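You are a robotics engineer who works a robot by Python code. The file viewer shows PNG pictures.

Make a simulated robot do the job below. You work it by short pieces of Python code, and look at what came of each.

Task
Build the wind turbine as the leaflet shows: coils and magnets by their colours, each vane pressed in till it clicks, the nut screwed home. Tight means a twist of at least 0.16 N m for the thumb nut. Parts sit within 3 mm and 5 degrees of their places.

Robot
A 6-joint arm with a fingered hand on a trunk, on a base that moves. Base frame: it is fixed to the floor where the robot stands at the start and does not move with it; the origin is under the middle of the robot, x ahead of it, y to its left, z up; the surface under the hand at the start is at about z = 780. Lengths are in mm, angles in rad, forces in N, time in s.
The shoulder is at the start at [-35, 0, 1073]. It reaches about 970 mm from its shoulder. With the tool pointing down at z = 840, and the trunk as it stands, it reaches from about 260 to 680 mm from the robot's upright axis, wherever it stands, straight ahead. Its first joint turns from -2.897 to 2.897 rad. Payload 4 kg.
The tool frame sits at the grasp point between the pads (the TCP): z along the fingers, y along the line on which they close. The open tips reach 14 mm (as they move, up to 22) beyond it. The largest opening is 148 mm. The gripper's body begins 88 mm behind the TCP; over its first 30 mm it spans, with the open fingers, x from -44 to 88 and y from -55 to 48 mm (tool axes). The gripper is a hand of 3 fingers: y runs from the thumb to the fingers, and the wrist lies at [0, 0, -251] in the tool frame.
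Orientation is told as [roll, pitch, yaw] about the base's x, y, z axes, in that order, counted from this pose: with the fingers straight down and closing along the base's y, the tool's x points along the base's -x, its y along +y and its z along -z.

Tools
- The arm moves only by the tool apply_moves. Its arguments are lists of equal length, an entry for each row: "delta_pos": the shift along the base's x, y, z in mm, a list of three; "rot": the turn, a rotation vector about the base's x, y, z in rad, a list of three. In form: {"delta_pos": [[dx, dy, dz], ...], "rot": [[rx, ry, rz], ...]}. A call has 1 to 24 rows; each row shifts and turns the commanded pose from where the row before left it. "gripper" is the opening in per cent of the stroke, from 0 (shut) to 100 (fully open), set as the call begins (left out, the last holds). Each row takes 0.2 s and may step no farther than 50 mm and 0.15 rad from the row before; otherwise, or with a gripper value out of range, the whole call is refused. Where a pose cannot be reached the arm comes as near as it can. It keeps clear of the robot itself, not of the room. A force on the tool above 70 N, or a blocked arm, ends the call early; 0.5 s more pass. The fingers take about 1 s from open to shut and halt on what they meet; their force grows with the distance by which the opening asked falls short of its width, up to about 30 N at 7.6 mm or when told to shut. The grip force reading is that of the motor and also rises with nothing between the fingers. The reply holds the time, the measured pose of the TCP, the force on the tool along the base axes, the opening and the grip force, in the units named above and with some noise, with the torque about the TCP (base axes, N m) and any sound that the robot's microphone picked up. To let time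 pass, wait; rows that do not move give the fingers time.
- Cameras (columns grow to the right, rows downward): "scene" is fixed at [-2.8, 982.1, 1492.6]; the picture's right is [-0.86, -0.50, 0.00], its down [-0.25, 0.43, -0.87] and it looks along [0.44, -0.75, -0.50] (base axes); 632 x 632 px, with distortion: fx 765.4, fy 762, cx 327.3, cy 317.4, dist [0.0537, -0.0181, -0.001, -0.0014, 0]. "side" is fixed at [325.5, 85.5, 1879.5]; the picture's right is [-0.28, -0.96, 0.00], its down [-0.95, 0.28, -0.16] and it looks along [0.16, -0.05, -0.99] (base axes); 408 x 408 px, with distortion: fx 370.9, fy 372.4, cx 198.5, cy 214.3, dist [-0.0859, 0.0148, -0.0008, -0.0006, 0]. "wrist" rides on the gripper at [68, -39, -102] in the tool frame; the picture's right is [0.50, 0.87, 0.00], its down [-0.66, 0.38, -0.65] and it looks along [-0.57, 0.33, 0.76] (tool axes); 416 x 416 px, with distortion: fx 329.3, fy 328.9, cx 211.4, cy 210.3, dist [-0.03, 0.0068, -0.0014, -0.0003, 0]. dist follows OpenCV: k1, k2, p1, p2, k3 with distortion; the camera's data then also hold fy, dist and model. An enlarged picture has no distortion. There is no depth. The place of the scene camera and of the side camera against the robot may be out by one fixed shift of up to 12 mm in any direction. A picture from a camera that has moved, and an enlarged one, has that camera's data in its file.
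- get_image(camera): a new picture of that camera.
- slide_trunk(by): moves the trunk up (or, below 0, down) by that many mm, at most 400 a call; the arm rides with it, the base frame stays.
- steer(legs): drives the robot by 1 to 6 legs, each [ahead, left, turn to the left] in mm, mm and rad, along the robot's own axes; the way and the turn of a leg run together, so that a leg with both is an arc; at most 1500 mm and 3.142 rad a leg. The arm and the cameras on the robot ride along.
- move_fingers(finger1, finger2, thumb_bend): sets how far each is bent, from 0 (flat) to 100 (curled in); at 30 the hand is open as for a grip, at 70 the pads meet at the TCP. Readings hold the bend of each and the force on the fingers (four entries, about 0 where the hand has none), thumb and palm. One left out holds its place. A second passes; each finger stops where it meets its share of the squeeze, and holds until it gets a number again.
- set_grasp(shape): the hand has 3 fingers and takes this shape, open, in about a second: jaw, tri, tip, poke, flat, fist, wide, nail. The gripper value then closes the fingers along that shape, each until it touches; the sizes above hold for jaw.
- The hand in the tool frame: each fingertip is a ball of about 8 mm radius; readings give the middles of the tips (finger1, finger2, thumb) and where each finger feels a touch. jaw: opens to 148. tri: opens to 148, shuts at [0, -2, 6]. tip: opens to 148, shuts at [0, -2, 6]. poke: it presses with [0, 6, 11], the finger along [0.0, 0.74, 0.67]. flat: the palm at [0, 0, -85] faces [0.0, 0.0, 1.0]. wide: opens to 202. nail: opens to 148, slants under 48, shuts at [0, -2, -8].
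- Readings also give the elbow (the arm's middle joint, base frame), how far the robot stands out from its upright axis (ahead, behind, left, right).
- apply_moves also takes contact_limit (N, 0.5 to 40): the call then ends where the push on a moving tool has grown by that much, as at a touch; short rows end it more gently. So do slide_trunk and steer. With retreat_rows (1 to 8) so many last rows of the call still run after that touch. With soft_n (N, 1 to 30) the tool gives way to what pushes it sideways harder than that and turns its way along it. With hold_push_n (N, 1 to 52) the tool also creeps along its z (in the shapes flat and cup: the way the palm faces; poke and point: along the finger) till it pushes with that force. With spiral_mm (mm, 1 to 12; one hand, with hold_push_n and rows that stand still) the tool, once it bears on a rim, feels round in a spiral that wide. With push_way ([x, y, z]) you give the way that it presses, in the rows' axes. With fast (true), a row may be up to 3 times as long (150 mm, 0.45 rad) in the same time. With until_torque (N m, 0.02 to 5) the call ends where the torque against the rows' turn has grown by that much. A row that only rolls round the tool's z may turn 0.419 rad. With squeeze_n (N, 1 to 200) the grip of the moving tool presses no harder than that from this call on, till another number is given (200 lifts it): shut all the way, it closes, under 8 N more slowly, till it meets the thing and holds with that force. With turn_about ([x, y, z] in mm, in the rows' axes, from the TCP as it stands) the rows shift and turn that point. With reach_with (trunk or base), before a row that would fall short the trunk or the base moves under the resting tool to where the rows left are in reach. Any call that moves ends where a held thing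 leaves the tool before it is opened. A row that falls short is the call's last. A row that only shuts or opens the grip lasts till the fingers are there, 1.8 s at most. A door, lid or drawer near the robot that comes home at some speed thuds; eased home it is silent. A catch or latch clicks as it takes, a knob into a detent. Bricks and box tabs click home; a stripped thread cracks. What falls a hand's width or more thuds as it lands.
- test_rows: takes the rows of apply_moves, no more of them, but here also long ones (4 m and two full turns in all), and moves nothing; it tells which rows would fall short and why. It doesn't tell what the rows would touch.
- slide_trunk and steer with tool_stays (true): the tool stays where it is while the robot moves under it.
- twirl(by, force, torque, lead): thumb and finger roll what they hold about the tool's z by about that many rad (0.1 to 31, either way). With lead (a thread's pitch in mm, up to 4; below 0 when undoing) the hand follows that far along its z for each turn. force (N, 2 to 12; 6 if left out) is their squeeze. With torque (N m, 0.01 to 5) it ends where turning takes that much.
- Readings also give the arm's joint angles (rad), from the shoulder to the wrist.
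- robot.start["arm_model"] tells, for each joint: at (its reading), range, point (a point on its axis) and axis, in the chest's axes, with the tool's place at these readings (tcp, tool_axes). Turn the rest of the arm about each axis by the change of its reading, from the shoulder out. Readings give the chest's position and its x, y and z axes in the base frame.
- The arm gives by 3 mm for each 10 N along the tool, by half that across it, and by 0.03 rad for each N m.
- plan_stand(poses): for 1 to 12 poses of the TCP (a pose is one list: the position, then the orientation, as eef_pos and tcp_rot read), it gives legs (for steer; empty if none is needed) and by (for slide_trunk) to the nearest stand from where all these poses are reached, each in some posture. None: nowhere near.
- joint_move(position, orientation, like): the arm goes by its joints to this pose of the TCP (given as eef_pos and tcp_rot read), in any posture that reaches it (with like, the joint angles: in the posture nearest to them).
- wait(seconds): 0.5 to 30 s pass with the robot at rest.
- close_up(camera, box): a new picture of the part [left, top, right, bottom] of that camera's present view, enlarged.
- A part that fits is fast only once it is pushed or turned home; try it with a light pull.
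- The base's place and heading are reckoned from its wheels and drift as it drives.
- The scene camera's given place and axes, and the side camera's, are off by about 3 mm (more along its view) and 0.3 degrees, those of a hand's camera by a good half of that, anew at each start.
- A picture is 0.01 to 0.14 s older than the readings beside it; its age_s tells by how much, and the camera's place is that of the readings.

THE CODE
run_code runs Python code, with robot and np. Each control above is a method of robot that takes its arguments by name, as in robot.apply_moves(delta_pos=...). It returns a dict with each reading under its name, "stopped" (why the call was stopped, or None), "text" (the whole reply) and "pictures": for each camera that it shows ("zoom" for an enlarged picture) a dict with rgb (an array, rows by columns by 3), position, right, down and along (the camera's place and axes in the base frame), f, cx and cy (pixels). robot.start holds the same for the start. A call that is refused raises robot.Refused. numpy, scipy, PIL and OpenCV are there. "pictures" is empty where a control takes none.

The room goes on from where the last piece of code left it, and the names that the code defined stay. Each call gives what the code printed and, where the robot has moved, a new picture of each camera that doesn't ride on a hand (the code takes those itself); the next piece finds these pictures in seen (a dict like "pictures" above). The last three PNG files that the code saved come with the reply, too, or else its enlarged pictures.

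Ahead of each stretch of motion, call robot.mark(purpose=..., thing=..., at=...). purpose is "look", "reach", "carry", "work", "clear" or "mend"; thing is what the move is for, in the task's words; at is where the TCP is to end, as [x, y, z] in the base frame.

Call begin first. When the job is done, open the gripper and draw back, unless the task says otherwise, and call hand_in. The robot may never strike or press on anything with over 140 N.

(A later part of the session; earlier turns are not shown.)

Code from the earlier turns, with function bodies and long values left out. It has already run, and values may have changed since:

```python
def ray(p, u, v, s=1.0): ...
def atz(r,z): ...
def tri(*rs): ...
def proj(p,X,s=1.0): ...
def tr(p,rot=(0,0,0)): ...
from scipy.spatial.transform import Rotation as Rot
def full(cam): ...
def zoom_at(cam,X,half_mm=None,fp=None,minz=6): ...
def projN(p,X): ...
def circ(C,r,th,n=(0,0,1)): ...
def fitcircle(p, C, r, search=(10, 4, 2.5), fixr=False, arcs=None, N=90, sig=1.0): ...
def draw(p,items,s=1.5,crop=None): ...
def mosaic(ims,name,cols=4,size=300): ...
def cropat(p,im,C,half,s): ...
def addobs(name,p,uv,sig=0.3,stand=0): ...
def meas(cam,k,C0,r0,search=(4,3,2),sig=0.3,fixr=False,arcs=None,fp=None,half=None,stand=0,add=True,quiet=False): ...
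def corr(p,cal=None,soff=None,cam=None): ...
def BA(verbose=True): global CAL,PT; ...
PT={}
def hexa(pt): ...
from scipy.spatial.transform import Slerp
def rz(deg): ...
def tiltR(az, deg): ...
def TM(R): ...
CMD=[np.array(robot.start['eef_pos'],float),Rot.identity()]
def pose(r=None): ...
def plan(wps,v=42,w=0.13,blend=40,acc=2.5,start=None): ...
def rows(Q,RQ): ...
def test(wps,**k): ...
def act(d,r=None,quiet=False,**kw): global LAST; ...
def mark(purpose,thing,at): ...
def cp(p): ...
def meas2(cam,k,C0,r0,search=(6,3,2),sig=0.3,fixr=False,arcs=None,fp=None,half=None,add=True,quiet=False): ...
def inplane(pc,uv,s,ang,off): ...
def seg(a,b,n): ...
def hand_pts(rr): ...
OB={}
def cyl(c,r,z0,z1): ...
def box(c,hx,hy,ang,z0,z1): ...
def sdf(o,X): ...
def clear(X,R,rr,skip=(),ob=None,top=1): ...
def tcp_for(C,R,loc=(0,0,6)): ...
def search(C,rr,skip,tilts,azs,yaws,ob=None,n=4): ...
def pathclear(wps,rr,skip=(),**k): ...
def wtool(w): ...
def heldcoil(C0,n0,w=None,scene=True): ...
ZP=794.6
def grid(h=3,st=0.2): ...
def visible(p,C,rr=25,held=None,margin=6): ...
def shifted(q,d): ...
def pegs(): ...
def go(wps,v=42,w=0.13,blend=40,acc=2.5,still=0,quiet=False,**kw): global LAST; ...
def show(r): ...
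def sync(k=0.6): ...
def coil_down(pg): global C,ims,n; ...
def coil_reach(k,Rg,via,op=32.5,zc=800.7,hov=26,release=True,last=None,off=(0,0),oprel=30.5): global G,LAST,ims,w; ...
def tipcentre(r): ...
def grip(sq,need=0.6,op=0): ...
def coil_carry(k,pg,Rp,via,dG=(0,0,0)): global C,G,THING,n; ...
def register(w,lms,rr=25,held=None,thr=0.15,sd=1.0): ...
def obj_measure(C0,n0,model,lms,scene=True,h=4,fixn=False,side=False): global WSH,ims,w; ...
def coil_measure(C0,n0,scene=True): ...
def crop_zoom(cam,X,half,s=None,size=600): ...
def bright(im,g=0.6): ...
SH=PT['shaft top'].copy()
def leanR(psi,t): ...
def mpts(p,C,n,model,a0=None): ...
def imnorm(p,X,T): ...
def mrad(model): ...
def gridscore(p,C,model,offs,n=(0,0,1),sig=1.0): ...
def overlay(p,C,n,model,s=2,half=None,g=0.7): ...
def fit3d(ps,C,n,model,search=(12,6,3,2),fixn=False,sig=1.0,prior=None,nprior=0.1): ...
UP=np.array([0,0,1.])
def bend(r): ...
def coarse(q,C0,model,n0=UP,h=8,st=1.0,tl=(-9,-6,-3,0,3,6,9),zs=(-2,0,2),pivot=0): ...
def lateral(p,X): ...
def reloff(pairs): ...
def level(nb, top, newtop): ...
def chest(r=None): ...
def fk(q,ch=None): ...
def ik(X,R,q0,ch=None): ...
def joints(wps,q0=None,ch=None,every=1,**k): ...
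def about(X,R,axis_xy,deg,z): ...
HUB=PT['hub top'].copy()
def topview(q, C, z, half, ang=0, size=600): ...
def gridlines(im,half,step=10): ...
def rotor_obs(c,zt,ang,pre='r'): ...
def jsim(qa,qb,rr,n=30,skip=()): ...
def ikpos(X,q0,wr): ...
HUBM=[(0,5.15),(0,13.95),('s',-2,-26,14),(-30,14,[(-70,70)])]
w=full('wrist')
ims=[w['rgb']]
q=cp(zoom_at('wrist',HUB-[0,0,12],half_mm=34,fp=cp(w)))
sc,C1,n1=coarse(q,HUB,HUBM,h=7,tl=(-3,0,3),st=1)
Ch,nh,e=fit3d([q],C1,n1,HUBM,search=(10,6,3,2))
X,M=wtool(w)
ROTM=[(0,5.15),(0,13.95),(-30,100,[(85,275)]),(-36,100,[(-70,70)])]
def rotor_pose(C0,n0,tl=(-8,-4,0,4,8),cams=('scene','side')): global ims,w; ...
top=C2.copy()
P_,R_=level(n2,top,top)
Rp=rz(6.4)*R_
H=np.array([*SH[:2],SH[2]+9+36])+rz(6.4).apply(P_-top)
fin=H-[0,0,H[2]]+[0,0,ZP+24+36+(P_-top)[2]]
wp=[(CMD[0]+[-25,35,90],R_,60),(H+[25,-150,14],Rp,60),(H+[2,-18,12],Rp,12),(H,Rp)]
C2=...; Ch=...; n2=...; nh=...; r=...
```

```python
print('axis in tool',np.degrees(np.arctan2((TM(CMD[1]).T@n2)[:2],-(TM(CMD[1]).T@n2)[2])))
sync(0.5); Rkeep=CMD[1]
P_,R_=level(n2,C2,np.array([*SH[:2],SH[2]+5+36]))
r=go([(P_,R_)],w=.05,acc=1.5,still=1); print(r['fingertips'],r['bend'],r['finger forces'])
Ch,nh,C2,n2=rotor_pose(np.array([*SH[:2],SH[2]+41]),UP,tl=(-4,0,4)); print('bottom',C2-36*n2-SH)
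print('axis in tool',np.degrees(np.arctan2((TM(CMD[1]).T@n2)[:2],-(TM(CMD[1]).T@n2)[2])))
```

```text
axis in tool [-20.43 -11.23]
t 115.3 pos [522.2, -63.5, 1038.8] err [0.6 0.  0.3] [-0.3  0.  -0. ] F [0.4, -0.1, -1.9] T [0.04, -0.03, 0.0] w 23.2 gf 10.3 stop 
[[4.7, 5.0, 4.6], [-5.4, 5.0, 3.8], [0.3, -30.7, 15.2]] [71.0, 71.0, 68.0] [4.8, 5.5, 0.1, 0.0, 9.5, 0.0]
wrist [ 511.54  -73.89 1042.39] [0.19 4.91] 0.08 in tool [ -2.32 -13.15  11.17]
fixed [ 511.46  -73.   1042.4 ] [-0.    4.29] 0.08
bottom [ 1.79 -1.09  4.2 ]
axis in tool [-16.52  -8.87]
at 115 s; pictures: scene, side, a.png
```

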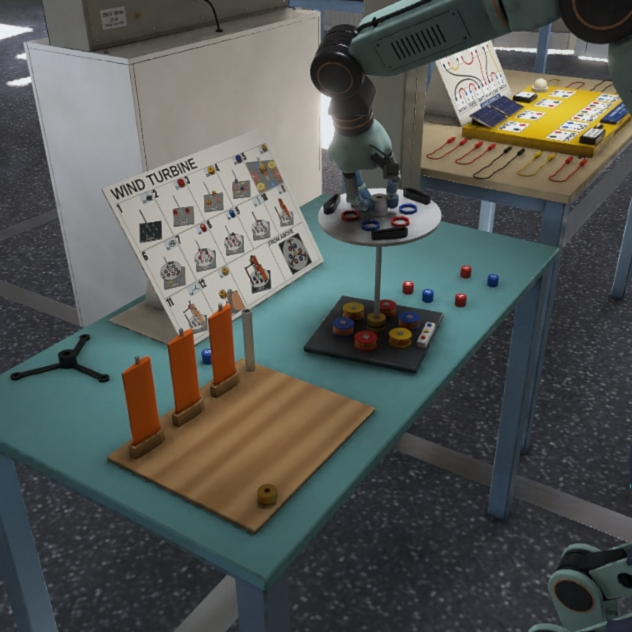

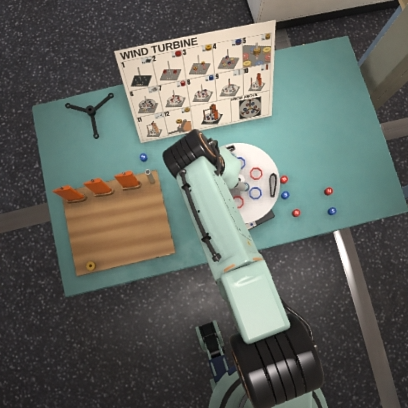

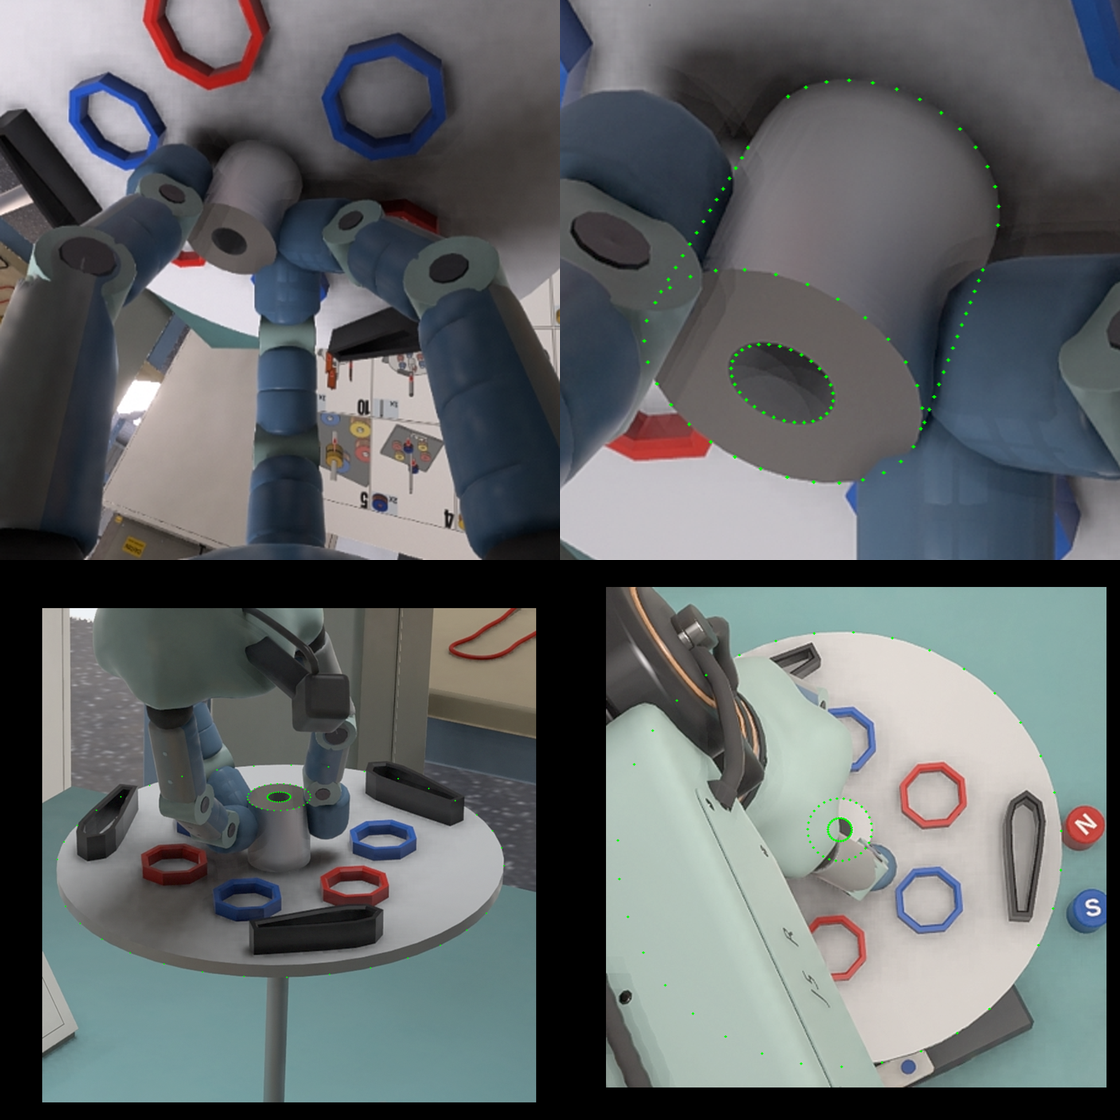

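```python
mouth=C2-36*n2
ax=np.cross(n2,UP); Rr_=Rot.from_rotvec(ax/np.linalg.norm(ax)*np.radians(3.0))
newm=np.array([SH[0]-0.2,SH[1]+0.6,mouth[2]-1.2])
P1=newm+Rr_.apply(CMD[0]-mouth); R1_=Rr_*CMD[1]; print(P1-CMD[0])
d=[(P1-CMD[0])*.6,(P1-CMD[0])*.4]+[[0,0,-4]]*2+[[0,0,-5]]*8
rv=[Rr_.as_rotvec()*.6,Rr_.as_rotvec()*.4]+[[0,0,0]]*10
r=act(d,rv,contact_limit=6); print(r['fingertips'],r['bend'],r['finger forces'])
X,_=pose()
Ch,nh,C2,n2=rotor_pose(np.array([*SH[:2],C2[2]+X[2]-1038.8]),UP,tl=(-4,0,4)); print('bottom',C2-36*n2-SH)
print('axis in tool',np.degrees(np.arctan2((TM(CMD[1]).T@n2)[:2],-(TM(CMD[1]).T@n2)[2])))
```

```text
[-1.99 -0.   -0.61]
t 117.3 pos [520.6, -64.6, 1021.1] err [0. 0. 0.] [0. 0. 0.] F [0.7, 0.3, -3.9] T [0.04, 0.0, 0.01] w 23.2 gf 14.0 stop stopped in row 8: the force on the tool changed by as much as was aske
[[1.9, 5.5, 3.1], [-6.9, 4.1, 4.8], [0.3, -30.7, 15.2]] [72.0, 70.0, 68.0] [5.5, 8.5, 0.0, 0.1, 13.7, 0.0]
wrist [ 511.78  -76.56 1024.56] [-0.24 -0.88] 0.06 in tool [ -4.2  -11.28  11.65]
fixed [ 510.91  -74.94 1024.45] [-0.34 -1.1 ] 0.08
bottom [  1.45   0.35 -13.84]
axis in tool [-18.9 -10.7]
at 117 s; pictures: scene, side, a.png
```

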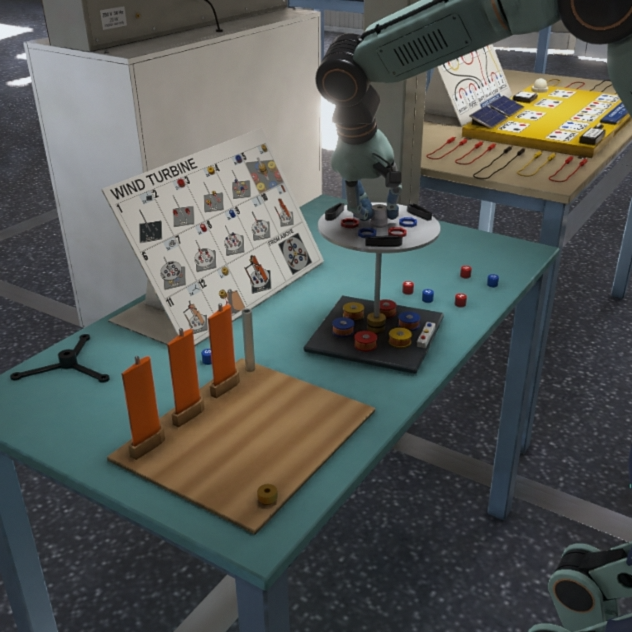

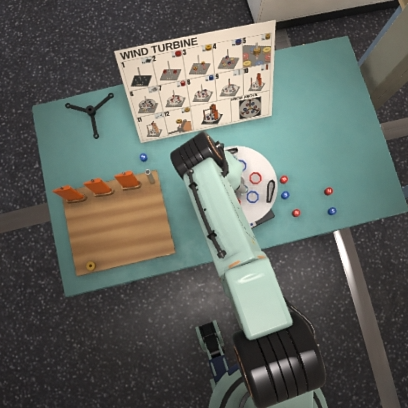

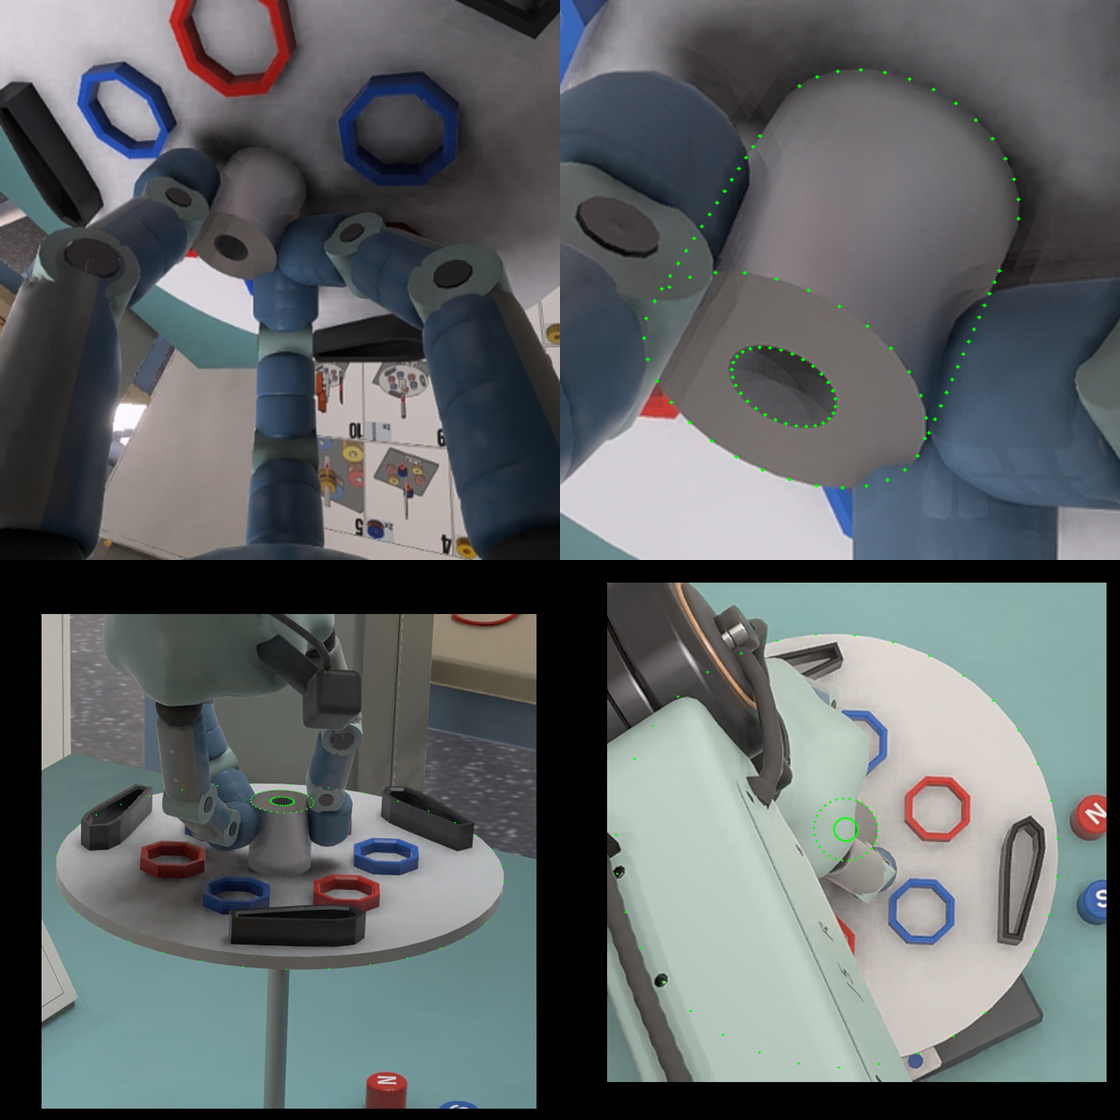

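```python
ims=[]
qs=crop_zoom('scene',SH-[0,0,90],45)
Cs,ns,e=fit3d([qs],SH,UP,[('s',-70,-120,4.95)],search=(8,4,2),fixn=True,prior=np.array([1,1,.1])); print('scene shaft, right',(Cs-SH)@qs['right'],e)
mouth=C2-36*n2; dxy=(SH-mouth)[:2]*0.95
d=[[*dxy,0.3],[0,0,0]]+[[0,0,-2]]*3+[[0,0,-5]]*5
z0=pose()[0][2]
r=act(d,contact_limit=7); print(r['fingertips'],r['bend'],r['finger forces'])
X,_=pose()
Ch,nh,C2,n2=rotor_pose(np.array([*SH[:2],C2[2]+X[2]-z0]),UP,tl=(-4,0,4)); print('bottom',C2-36*n2-SH)
print('axis in tool',np.degrees(np.arctan2((TM(CMD[1]).T@n2)[:2],-(TM(CMD[1]).T@n2)[2])))
```

```text
scene shaft, right 0.10069480166356909 0.03640538502599082
t 119.8 pos [520.9, -64.5, 991.1] err [1.7 0.4 0.7] [ 0.1 -0.2  0.1] F [3.8, -0.4, -1.0] T [0.05, -0.15, 0.01] w 21.2 gf 16.4 stop 
[[8.2, 2.7, 4.5], [-0.6, 4.7, 1.5], [0.3, -30.7, 15.2]] [70.0, 73.0, 68.0] [8.5, 10.8, 0.0, 0.0, 14.0, 0.0]
wrist [509.74 -75.66 991.32] [0.57 1.79] 0.04 in tool [ -2.3  -11.93  12.56]
fixed [509.49 -73.89 992.6 ] [0.34 1.54] 0.09
bottom [ -0.4   -0.26 -45.69]
axis in tool [-16.85  -8.67]
at 120 s; pictures: scene, side, a.png
```

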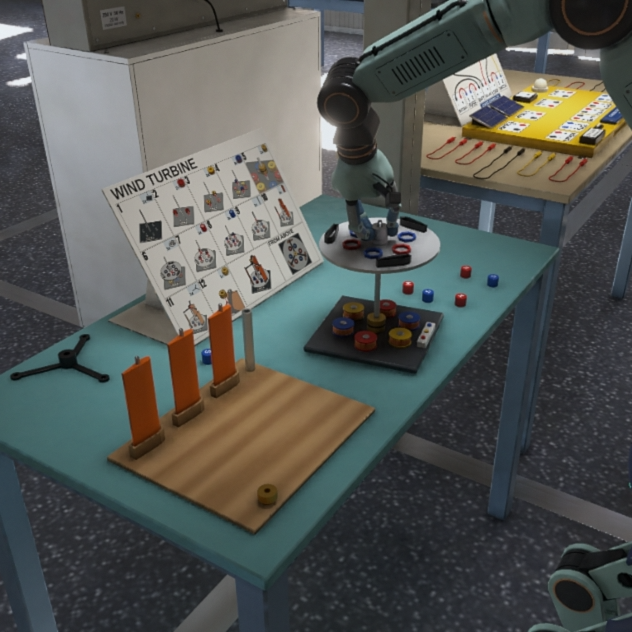

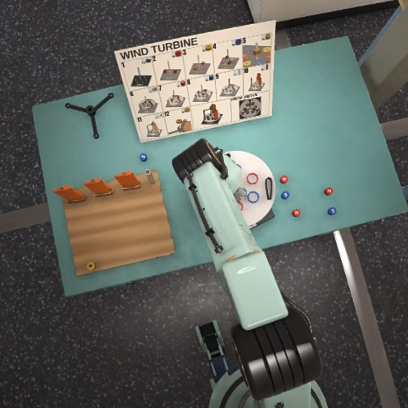

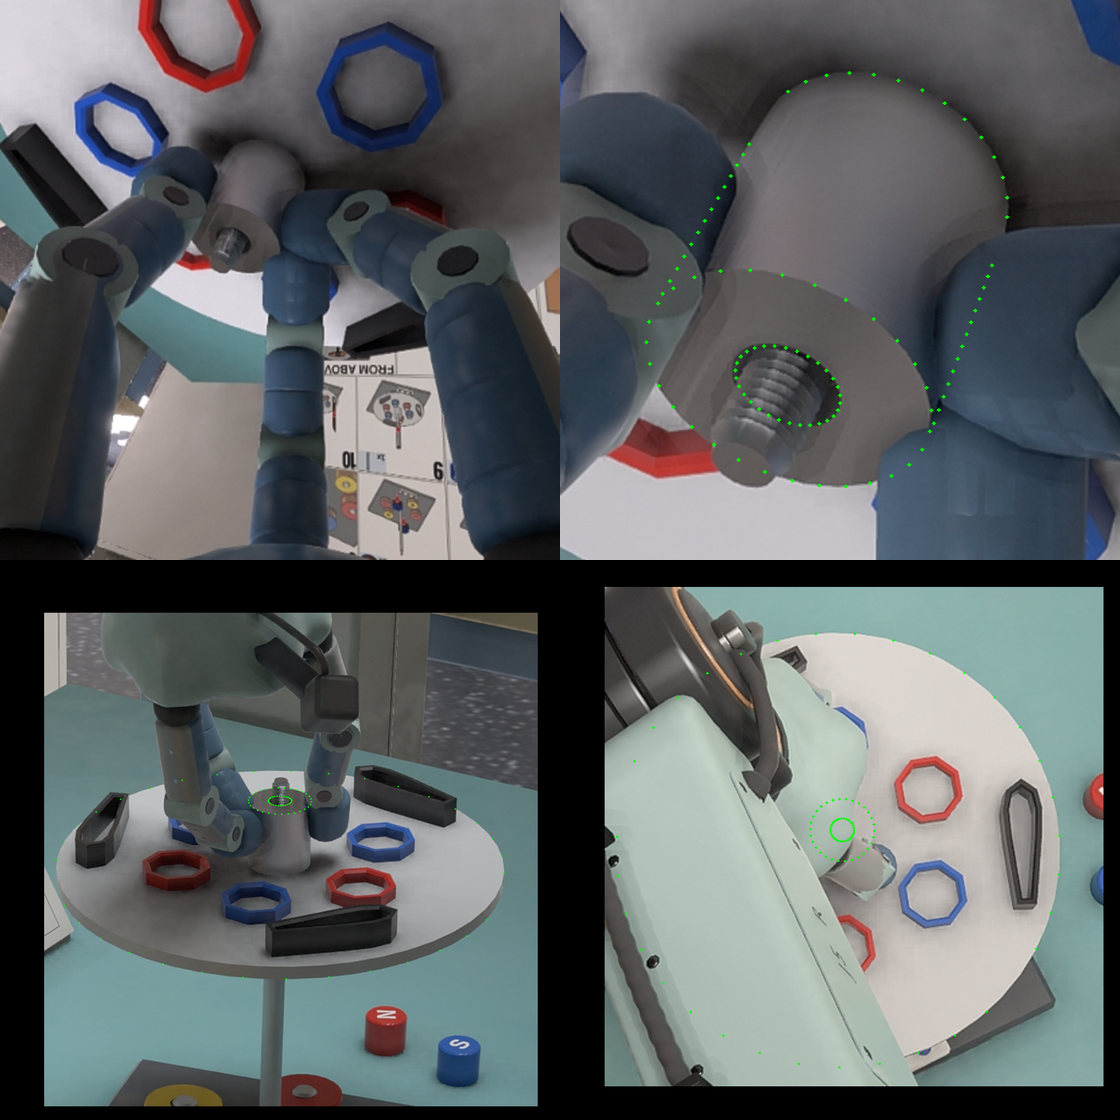

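```python
sync(0.6)
X,R=CMD; gp=np.array([*SH[:2],C2[2]-7.5]); loc=TM(R).T@(gp-X); print(loc)
nt=TM(R).T@UP; print(np.degrees(np.arctan2(nt[:2],-nt[2])))
ZS=ZP+24+36-7.5
def relean(ax_,ay_):
    n=np.array([np.tan(np.radians(ax_)),np.tan(np.radians(ay_)),-1]); n/=np.linalg.norm(n)
    a=np.cross(TM(R)@n,UP); return Rot.from_rotvec(a/np.linalg.norm(a)*np.arcsin(np.linalg.norm(a)))*R
for ax_ in (-26,-28,-30,-32):
    for ay_ in (-5,-9,-13):
        R2=relean(ax_,ay_); print(ax_,ay_,clear(tcp_for([*SH[:2],ZS],R2,loc),R2,[8,8,31],['brg'],top=2))
```

```text
[ -1.3  -12.86   8.7 ]
[-18.06  -9.63]
-26 -5 [(-2.1, 'shaft', 'body'), (25.8, 'cF', 'tip1')]
-26 -9 [(0.1, 'shaft', 'body'), (24.2, 'cF', 'tip1')]
-26 -13 [(3.7, 'shaft', 'body'), (22.3, 'cF', 'f1')]
-28 -5 [(1.4, 'shaft', 'body'), (24.8, 'cF', 'tip1')]
-28 -9 [(3.3, 'shaft', 'body'), (23.0, 'cF', 'f1')]
-28 -13 [(4.1, 'shaft', 'tip2'), (21.2, 'cF', 'f1')]
-30 -5 [(3.8, 'shaft', 'tip2'), (23.5, 'cF', 'f1')]
-30 -9 [(4.0, 'shaft', 'tip2'), (21.8, 'cF', 'f1')]
-30 -13 [(4.1, 'shaft', 'tip2'), (20.0, 'cF', 'f1')]
-32 -5 [(3.8, 'shaft', 'tip2'), (22.3, 'cF', 'f1')]
-32 -9 [(4.0, 'shaft', 'tip2'), (20.6, 'cF', 'f1')]
-32 -13 [(4.1, 'shaft', 'tip2'), (18.9, 'cF', 'f1')]
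at 120 s; pictures: none, as the robot has not moved
```

```python
R2=relean(-30,-10.5); o=np.array([SH[0]+0.8,SH[1]])
sl=Slerp([0,1],Rot.concatenate([R,R2]))
wp=[(tcp_for([*o,gp[2]-50*t],sl(t),loc),sl(t),1) for t in (0.25,0.5,0.75,1)]
fin=tcp_for([*o,ZS-3],R2,loc)
if test(wp+[(fin,R2)],v=6):
    r=go(wp,v=6,acc=1.2,contact_limit=8,still=2); print(r['fingertips'],r['bend'],r['finger forces'])
    Ch,nh,C2,n2=rotor_pose(np.array([*SH[:2],CMD[0][2]+(TM(CMD[1])@loc)[2]+7.5]),UP,tl=(0,)); print('bottom',C2-36*n2-SH)
```

```text
27 rows: every row is in reach
t 122.6 pos [518.1, -61.5, 941.3] err [-2.4  2.2  1.4] [0.3 0.1 0.1] F [-1.26, 5.86, -0.79] T [0.05, 0.05, -0.07] w 22.7 gf 12.8 stop 
[[2.3, 4.5, 3.7], [-11.2, 2.6, 6.5], [0.3, -30.7, 15.2]] [72.0, 68.0, 68.0] [0.0, 12.9, 0.0, 0.1, 13.0, 0.0]
wrist [512.21 -77.86 942.28] [-0.67 -0.86] 0.06 in tool [ -6.25 -11.08  16.01]
fixed [509.6  -75.01 943.64] [-0.67 -0.26] 0.13
bottom [  0.35  -0.25 -94.66]
at 123 s; pictures: scene, side, a.png
```

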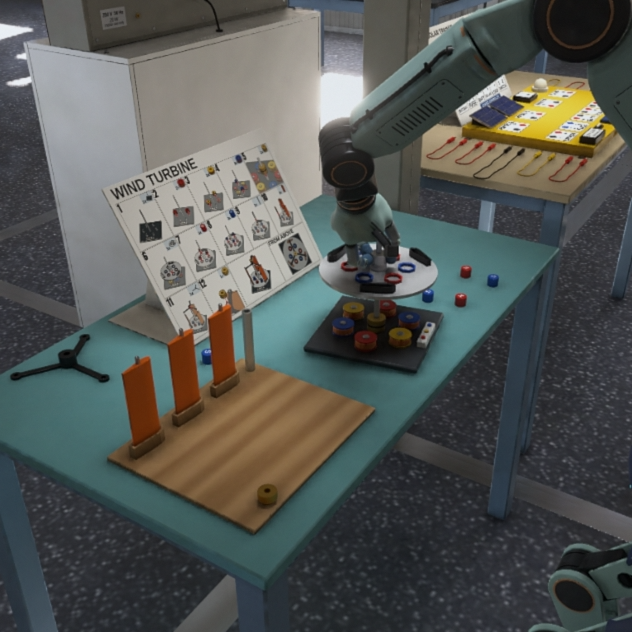

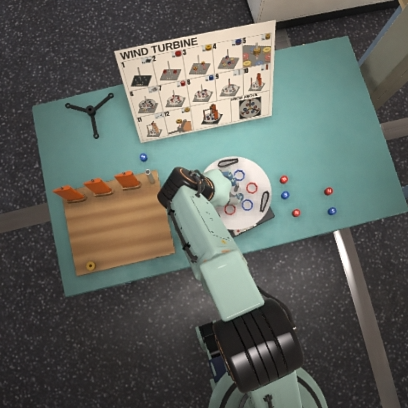

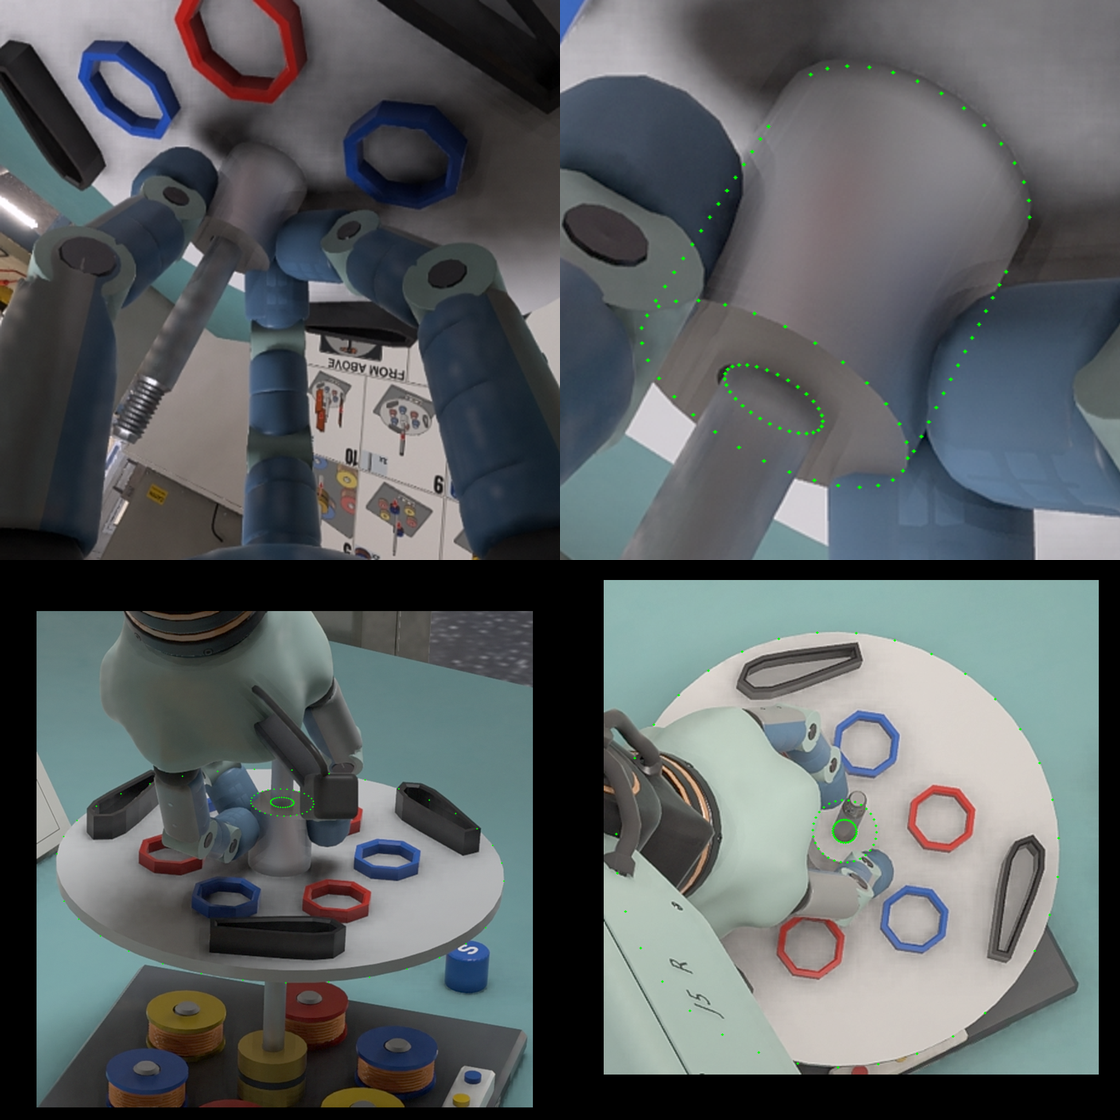

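```python
drop=C2[2]-(ZP+24+36); print(drop)
wp=[(CMD[0]+[0.6,-1.2,-8],None,3),(CMD[0]+[0.6,-1.2,-drop-3],None)]
print(clear(wp[-1][0],CMD[1],[8,11,31],['brg'],top=3))
if test(wp,v=8):
    r=go(wp,v=8,acc=1,contact_limit=6,still=2); print(r['fingertips'],r['bend'],r['finger forces'])
    Ch,nh,C2,n2=rotor_pose(np.array([*SH[:2],max(ZP+60,C2[2]-(941.3-pose()[0][2]))]),UP,tl=(0,)); print('bottom over bearing',C2-36*n2-[*SH[:2],ZP+24])
```

```text
89.03838533177043
[(3.7, 'shaft', 'tip3'), (17.6, 'cF', 'f1'), (20.0, 'cA', 'tip1')]
15 rows: every row is in reach
t 127.3 pos [519.4, -61.4, 851.0] err [-1.7  3.5  0.1] [0.3 0.1 0.2] F [0.3, 5.2, 4.19] T [0.05, -0.01, -0.05] w 21.9 gf 14.8 stop stopped in row 15: the force on the tool changed by as much as was ask
[[4.7, 2.7, 3.4], [-9.8, 3.4, 7.9], [-0.4, -31.8, 14.9]] [72.0, 69.0, 67.0] [6.5, 10.0, 0.0, 0.0, 14.0, 0.1]
wrist [510.51 -76.65 855.34] [-0.31 -0.89] 0.04 in tool [ -4.65 -12.78  14.3 ]
fixed [509.57 -75.   854.75] [-0.71 -0.03] 0.09
bottom over bearing [ 0.34 -0.39  0.15]
at 127 s; pictures: scene, side, a.png
```

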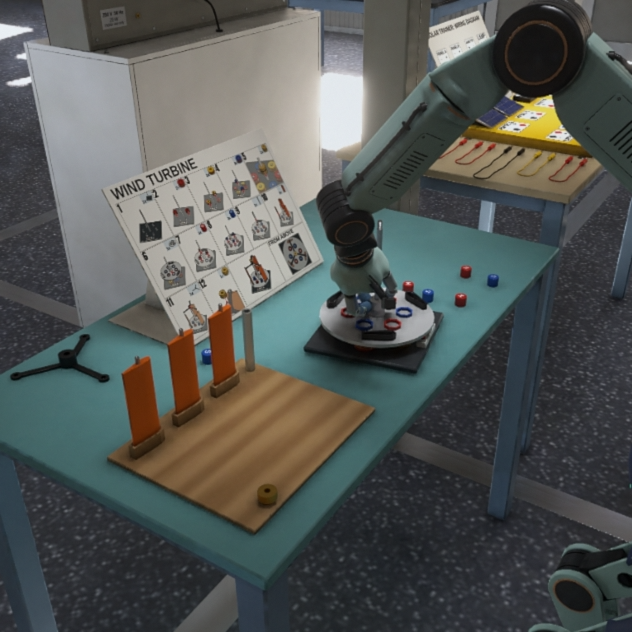

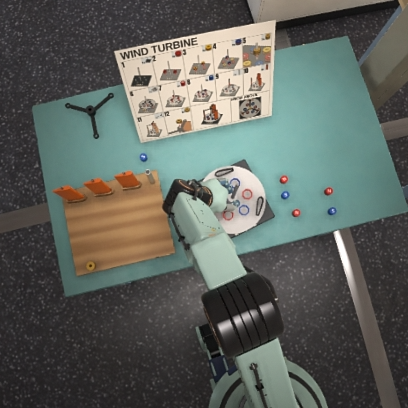

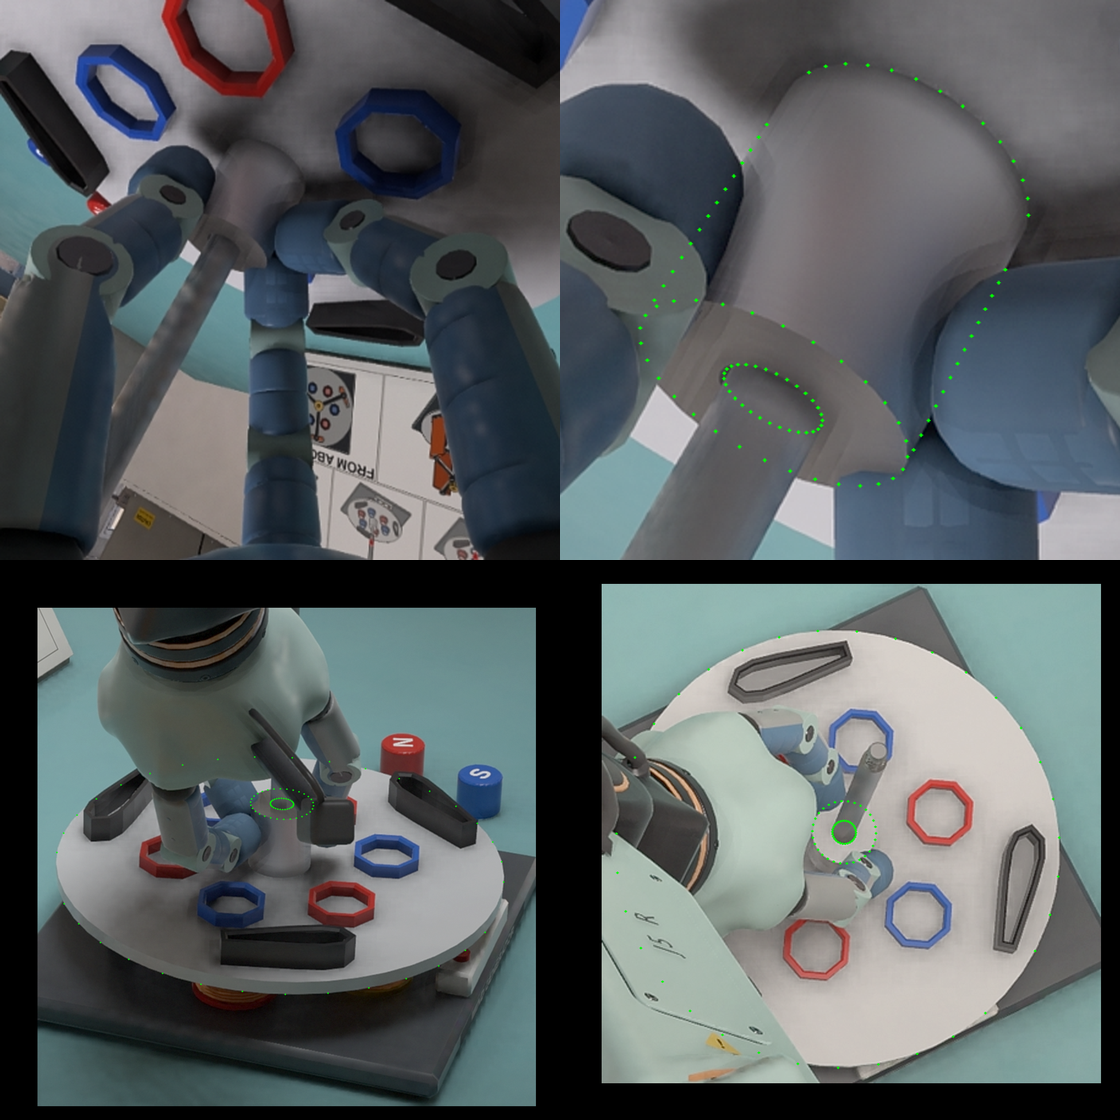

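```python
ZD=ZP+30; RA=0.5
def set_rotor(ang):
    OB.update(rotor_obs(SH,ZD,ang))
set_rotor(RA)
for k in ['cA','cB','cC','cD','cE','cF','brg','term']: OB.pop(k,None)
def lean_to(az,t,finger): # lean toward az with that finger on the outer side
    psi=az-{1:150,3:270}[finger]; psi=(psi+260)%360-260
    return tiltR(az,t)*rz(psi),psi
ZM=780.7; GH=14.5
for az in (150,270,30):
    c=SH[:2]+48*np.array([np.cos(np.radians(az)),np.sin(np.radians(az))])
    for t in (5,6,7):
        R,psi=lean_to(az,t,3 if az==270 else 1); print(az,psi,t,clear(tcp_for([*c,ZD+GH+2],R),R,22,[f'rp{(az-30)//60}'],top=3))
mark('clear','rotor',CMD[0]+[-35,60,50])
LAST=r=robot.move_fingers(finger1=66,finger2=64,thumb_bend=52); show(r); print(r['fingertips'],r['bend'],r['finger forces'])
w=full('wrist'); ims=[w['rgb'],crop_zoom('side',[*SH[:2],ZD],115)['rgb']]; mosaic(ims,'a.png',cols=2,size=560)
```

```text
150 0 5 [(2.4, 'shaft', 'body'), (4.1, 'rs1', 'tip1'), (6.1, 'rdisc', 'tip1')]
150 0 6 [(4.0, 'rs1', 'tip1'), (4.1, 'shaft', 'body'), (5.7, 'rdisc', 'tip1')]
150 0 7 [(3.9, 'rs1', 'tip1'), (5.3, 'rdisc', 'tip1'), (5.8, 'shaft', 'body')]
270 0 5 [(2.0, 'shaft', 'body'), (4.8, 'rs2', 'tip3'), (6.1, 'rdisc', 'tip3')]
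270 0 6 [(3.7, 'shaft', 'body'), (4.7, 'rs2', 'tip3'), (5.7, 'rdisc', 'tip3')]
270 0 7 [(4.6, 'rs2', 'tip3'), (5.3, 'rdisc', 'tip3'), (5.3, 'shaft', 'body')]
30 -120 5 [(1.9, 'shaft', 'body'), (4.1, 'rs0', 'tip1'), (6.1, 'rdisc', 'tip1')]
30 -120 6 [(3.6, 'shaft', 'body'), (4.0, 'rs0', 'tip1'), (5.7, 'rdisc', 'tip1')]
30 -120 7 [(3.9, 'rs0', 'tip1'), (5.2, 'shaft', 'body'), (5.3, 'rdisc', 'tip1')]
t 128.4 pos [519.4, -62.6, 850.1] err [-1.7  2.3 -0.8] [0.4 0.  0.2] F [0.13, 0.69, -0.15] T [-0.01, 0.0, -0.01] w 37.0 gf 0.0 stop 
[[14.5, 7.9, 6.3], [-17.3, 8.8, 5.7], [-0.5, -42.7, 6.3]] [66.0, 64.0, 52.0] [0.0, 0.0, 0.1, 0.0, 0.1, 0.0]
at 128 s; pictures: scene, side, a.png
```

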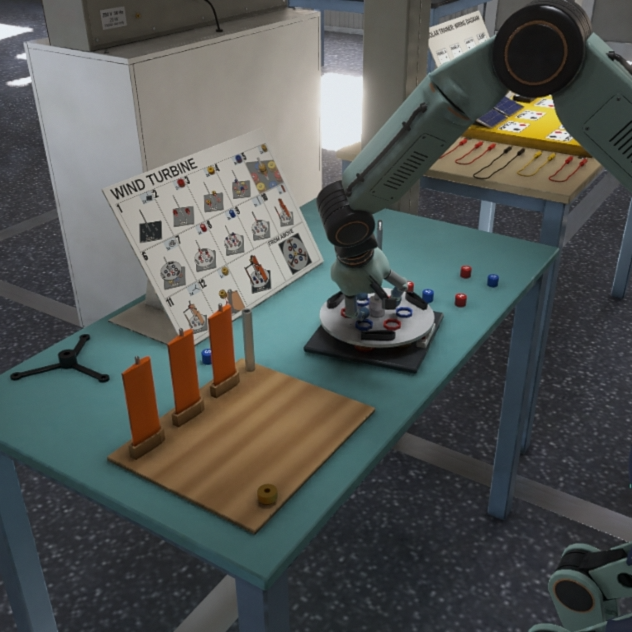

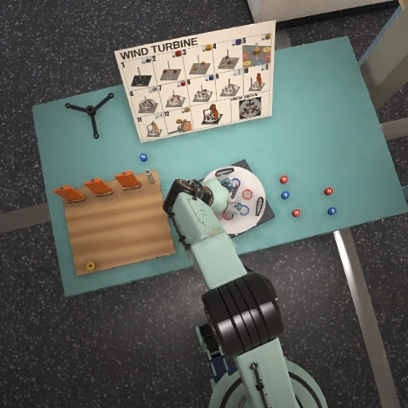

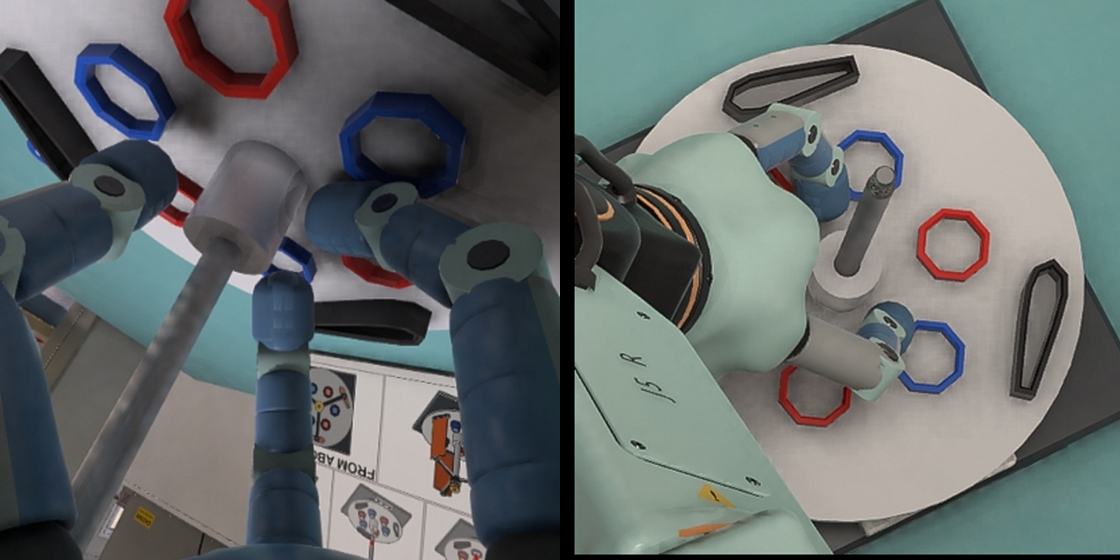

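```python
MAG=[(0,9.3),(-0.8,10,[(-80,80)]),('s',-2,-18,10),(-20,10,[(-70,70)])]
ims=[]
for k in ['N1','N2','N3','S1','S2','S3']:
    ps=[crop_zoom(c,PT[k]-[0,0,8],22,size=300) for c in ('scene','side')]
    C,n,e=fit3d(ps,PT[k]-[0,0,.5],UP,([('s',-2,-18,10),(-20,10,[(-70,70)]),(-0.6,9.8,[(110,250)])],[(-0.6,9.8,[(100,260)]),(-20,10,[(-60,60)])]),search=(8,4,2),fixn=True); print(k,C,C-PT[k],round(e,2)); PT[k]=np.array([*C[:2],800.7]); OB[k]=cyl(PT[k],10,780,801)
mosaic(ims,'a.png',cols=6,size=200)
sync(0.7)
Rm1,psi=lean_to(28,7,1)
for k in ['N1','N2','N3']:
    for dy in (0,15,30,45,60): R=rz(dy)*Rm1; print(k,dy,clear(tcp_for([*PT[k][:2],ZM+14],R),R,23,[k],top=2))
```

```text
N1 [ 529.2  -249.76  801.63] [-0.37  0.49  0.37] 0.05
N2 [ 457.61 -370.91  801.07] [ 0.1  -0.42 -0.45] 0.07
N3 [ 422.21 -253.7   801.16] [ 0.38  0.36 -0.04] 0.06
S1 [ 483.05 -238.56  801.23] [-0.17  0.38  0.11] 0.06
S2 [ 397.16 -361.59  800.8 ] [ 0.21 -0.91 -0.57] 0.06
S3 [714.8  141.73 801.24] [-0.01  0.81  0.39] 0.06
N1 0 [(5.0, 'S1', 'tip3'), (39.4, 'rdisc', 'f3')]
N1 15 [(1.5, 'S1', 'tip3'), (39.4, 'rdisc', 'f1')]
N1 30 [(2.0, 'S1', 'tip3'), (25.9, 'rdisc', 'f1')]
N1 45 [(6.1, 'S1', 'tip3'), (15.5, 'rdisc', 'f1')]
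N1 60 [(9.8, 'rdisc', 'f1'), (12.5, 'S1', 'tip3')]
N2 0 [(18.2, 'S2', 'tip3'), (76.8, 'N3', 'f3')]
N2 15 [(13.8, 'S2', 'tip3'), (71.8, 'N1', 'f1')]
N2 30 [(12.8, 'S2', 'tip3'), (67.9, 'N1', 'f1')]
N2 45 [(15.6, 'S2', 'tip3'), (63.3, 'S1', 'f1')]
N2 60 [(21.2, 'S2', 'tip3'), (57.0, 'N3', 'f1')]
N3 0 [(3.6, 'S1', 'f1'), (45.0, 'rdisc', 'f1')]
N3 15 [(13.0, 'S1', 'f1'), (35.0, 'rdisc', 'f1')]
N3 30 [(24.2, 'S1', 'tip1'), (29.9, 'rdisc', 'f1')]
N3 45 [(30.5, 'rdisc', 'f1'), (34.4, 'S1', 'tip1')]
N3 60 [(25.7, 'S1', 'tip2'), (36.7, 'rdisc', 'f1')]
at 128 s; pictures: a.png
```

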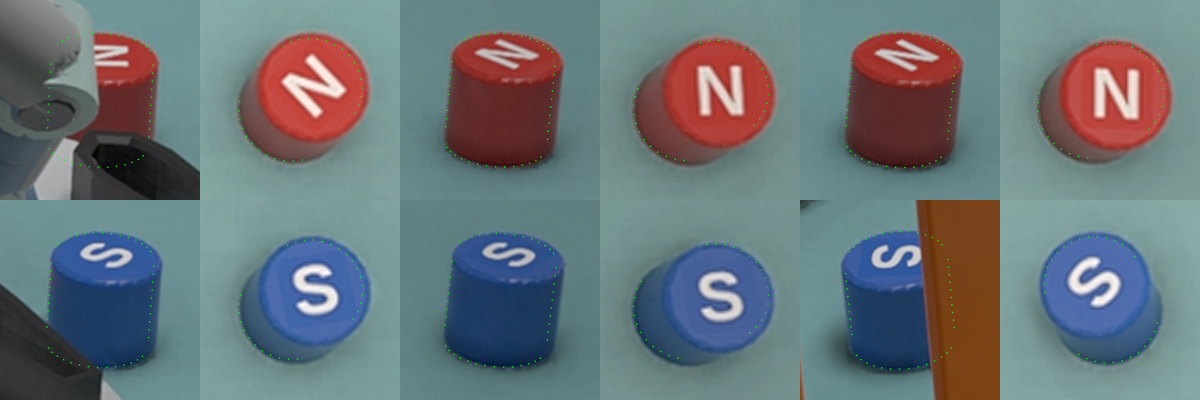

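```python
def magm(r,h=20): return [(-0.7,r-0.2,[(105,255)]),('s',-2,-h+2,r),(-h+0.7,r-0.2,[(-70,70)])]
for r_ in (10.5,10.8,11,11.3):
    for h in (19,20,21):
        ims=[]; ps=[crop_zoom(c,PT['N2']-[0,0,8],22,size=300) for c in ('scene','side')]
        C,n,e=fit3d(ps,PT['N2'],UP,magm(r_,h),search=(8,4,2),fixn=True); s=gridscore(ps[0],C,magm(r_,h),np.zeros((1,3))); print(r_,h,C,round(e,3),s)
ims=[]; MAG=magm(11)
for k in ['N1','N2','N3','S1','S2','S3']:
    ps=[crop_zoom(c,PT[k]-[0,0,8],22,size=300) for c in ('side',)]
    C,n,e=fit3d(ps,PT[k],UP,MAG,search=(8,4,2),fixn=True,prior=np.array([3,3,.001])); print(k,C,C-PT[k],round(e,2)); PT[k]=np.array([*C[:2],800.7]); OB[k]=cyl(PT[k],11,780,801)
c=SH[:2]+48*np.array([np.cos(np.radians(-92)),np.sin(np.radians(-92))])
q=cp(zoom_at('side',[*c,ZD+7],half_mm=20)); ims.append(gridlines(topview(q,c,ZD+7,20,-2),20,5))
c=SH[:2]+48*np.array([np.cos(np.radians(148)),np.sin(np.radians(148))])
w=full('wrist'); q=cp(zoom_at('wrist',[*c,ZD+7],half_mm=20,fp=cp(w))); ims.append(gridlines(topview(q,c,ZD+7,20,-2),20,5))
mosaic(ims[:6],'a.png',cols=6,size=200); mosaic(ims[6:],'b.png',cols=2,size=600)
```

```text
10.5 19 [ 456.88 -370.32  801.37] 0.052 [0.2]
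10.5 20 [ 457.15 -371.02  800.54] 0.035 [0.25]
10.5 21 [ 457.27 -371.35  800.85] 0.035 [0.25]
10.8 19 [ 456.96 -371.27  800.69] 0.046 [0.23]
10.8 20 [ 456.99 -371.31  800.65] 0.042 [0.25]
10.8 21 [ 456.99 -371.36  800.59] 0.062 [0.25]
11 19 [ 457.06 -371.1   800.62] 0.072 [0.25]
11 20 [ 457.1  -371.03  800.78] 0.046 [0.25]
11 21 [ 457.03 -370.99  800.78] 0.068 [0.25]
11.3 19 [ 457.4  -370.93  800.57] 0.072 [0.21]
11.3 20 [ 457.41 -370.92  800.68] 0.059 [0.21]
11.3 21 [ 457.29 -370.61  800.82] 0.067 [0.21]
N1 [ 529.28 -250.33  800.7 ] [ 0.08 -0.57 -0.  ] 0.04
N2 [ 456.96 -371.04  800.7 ] [-0.66 -0.13 -0.  ] 0.05
N3 [ 421.63 -254.02  800.7 ] [-0.58 -0.32 -0.  ] 0.07
S1 [ 482.66 -239.23  800.7 ] [-0.39 -0.67 -0.  ] 0.07
S2 [ 396.26 -361.46  800.7 ] [-0.89  0.14 -0.  ] 0.08
S3 [714.91 141.56 800.7 ] [ 0.1  -0.17 -0.  ] 0.08
at 128 s; pictures: a.png, b.png
```

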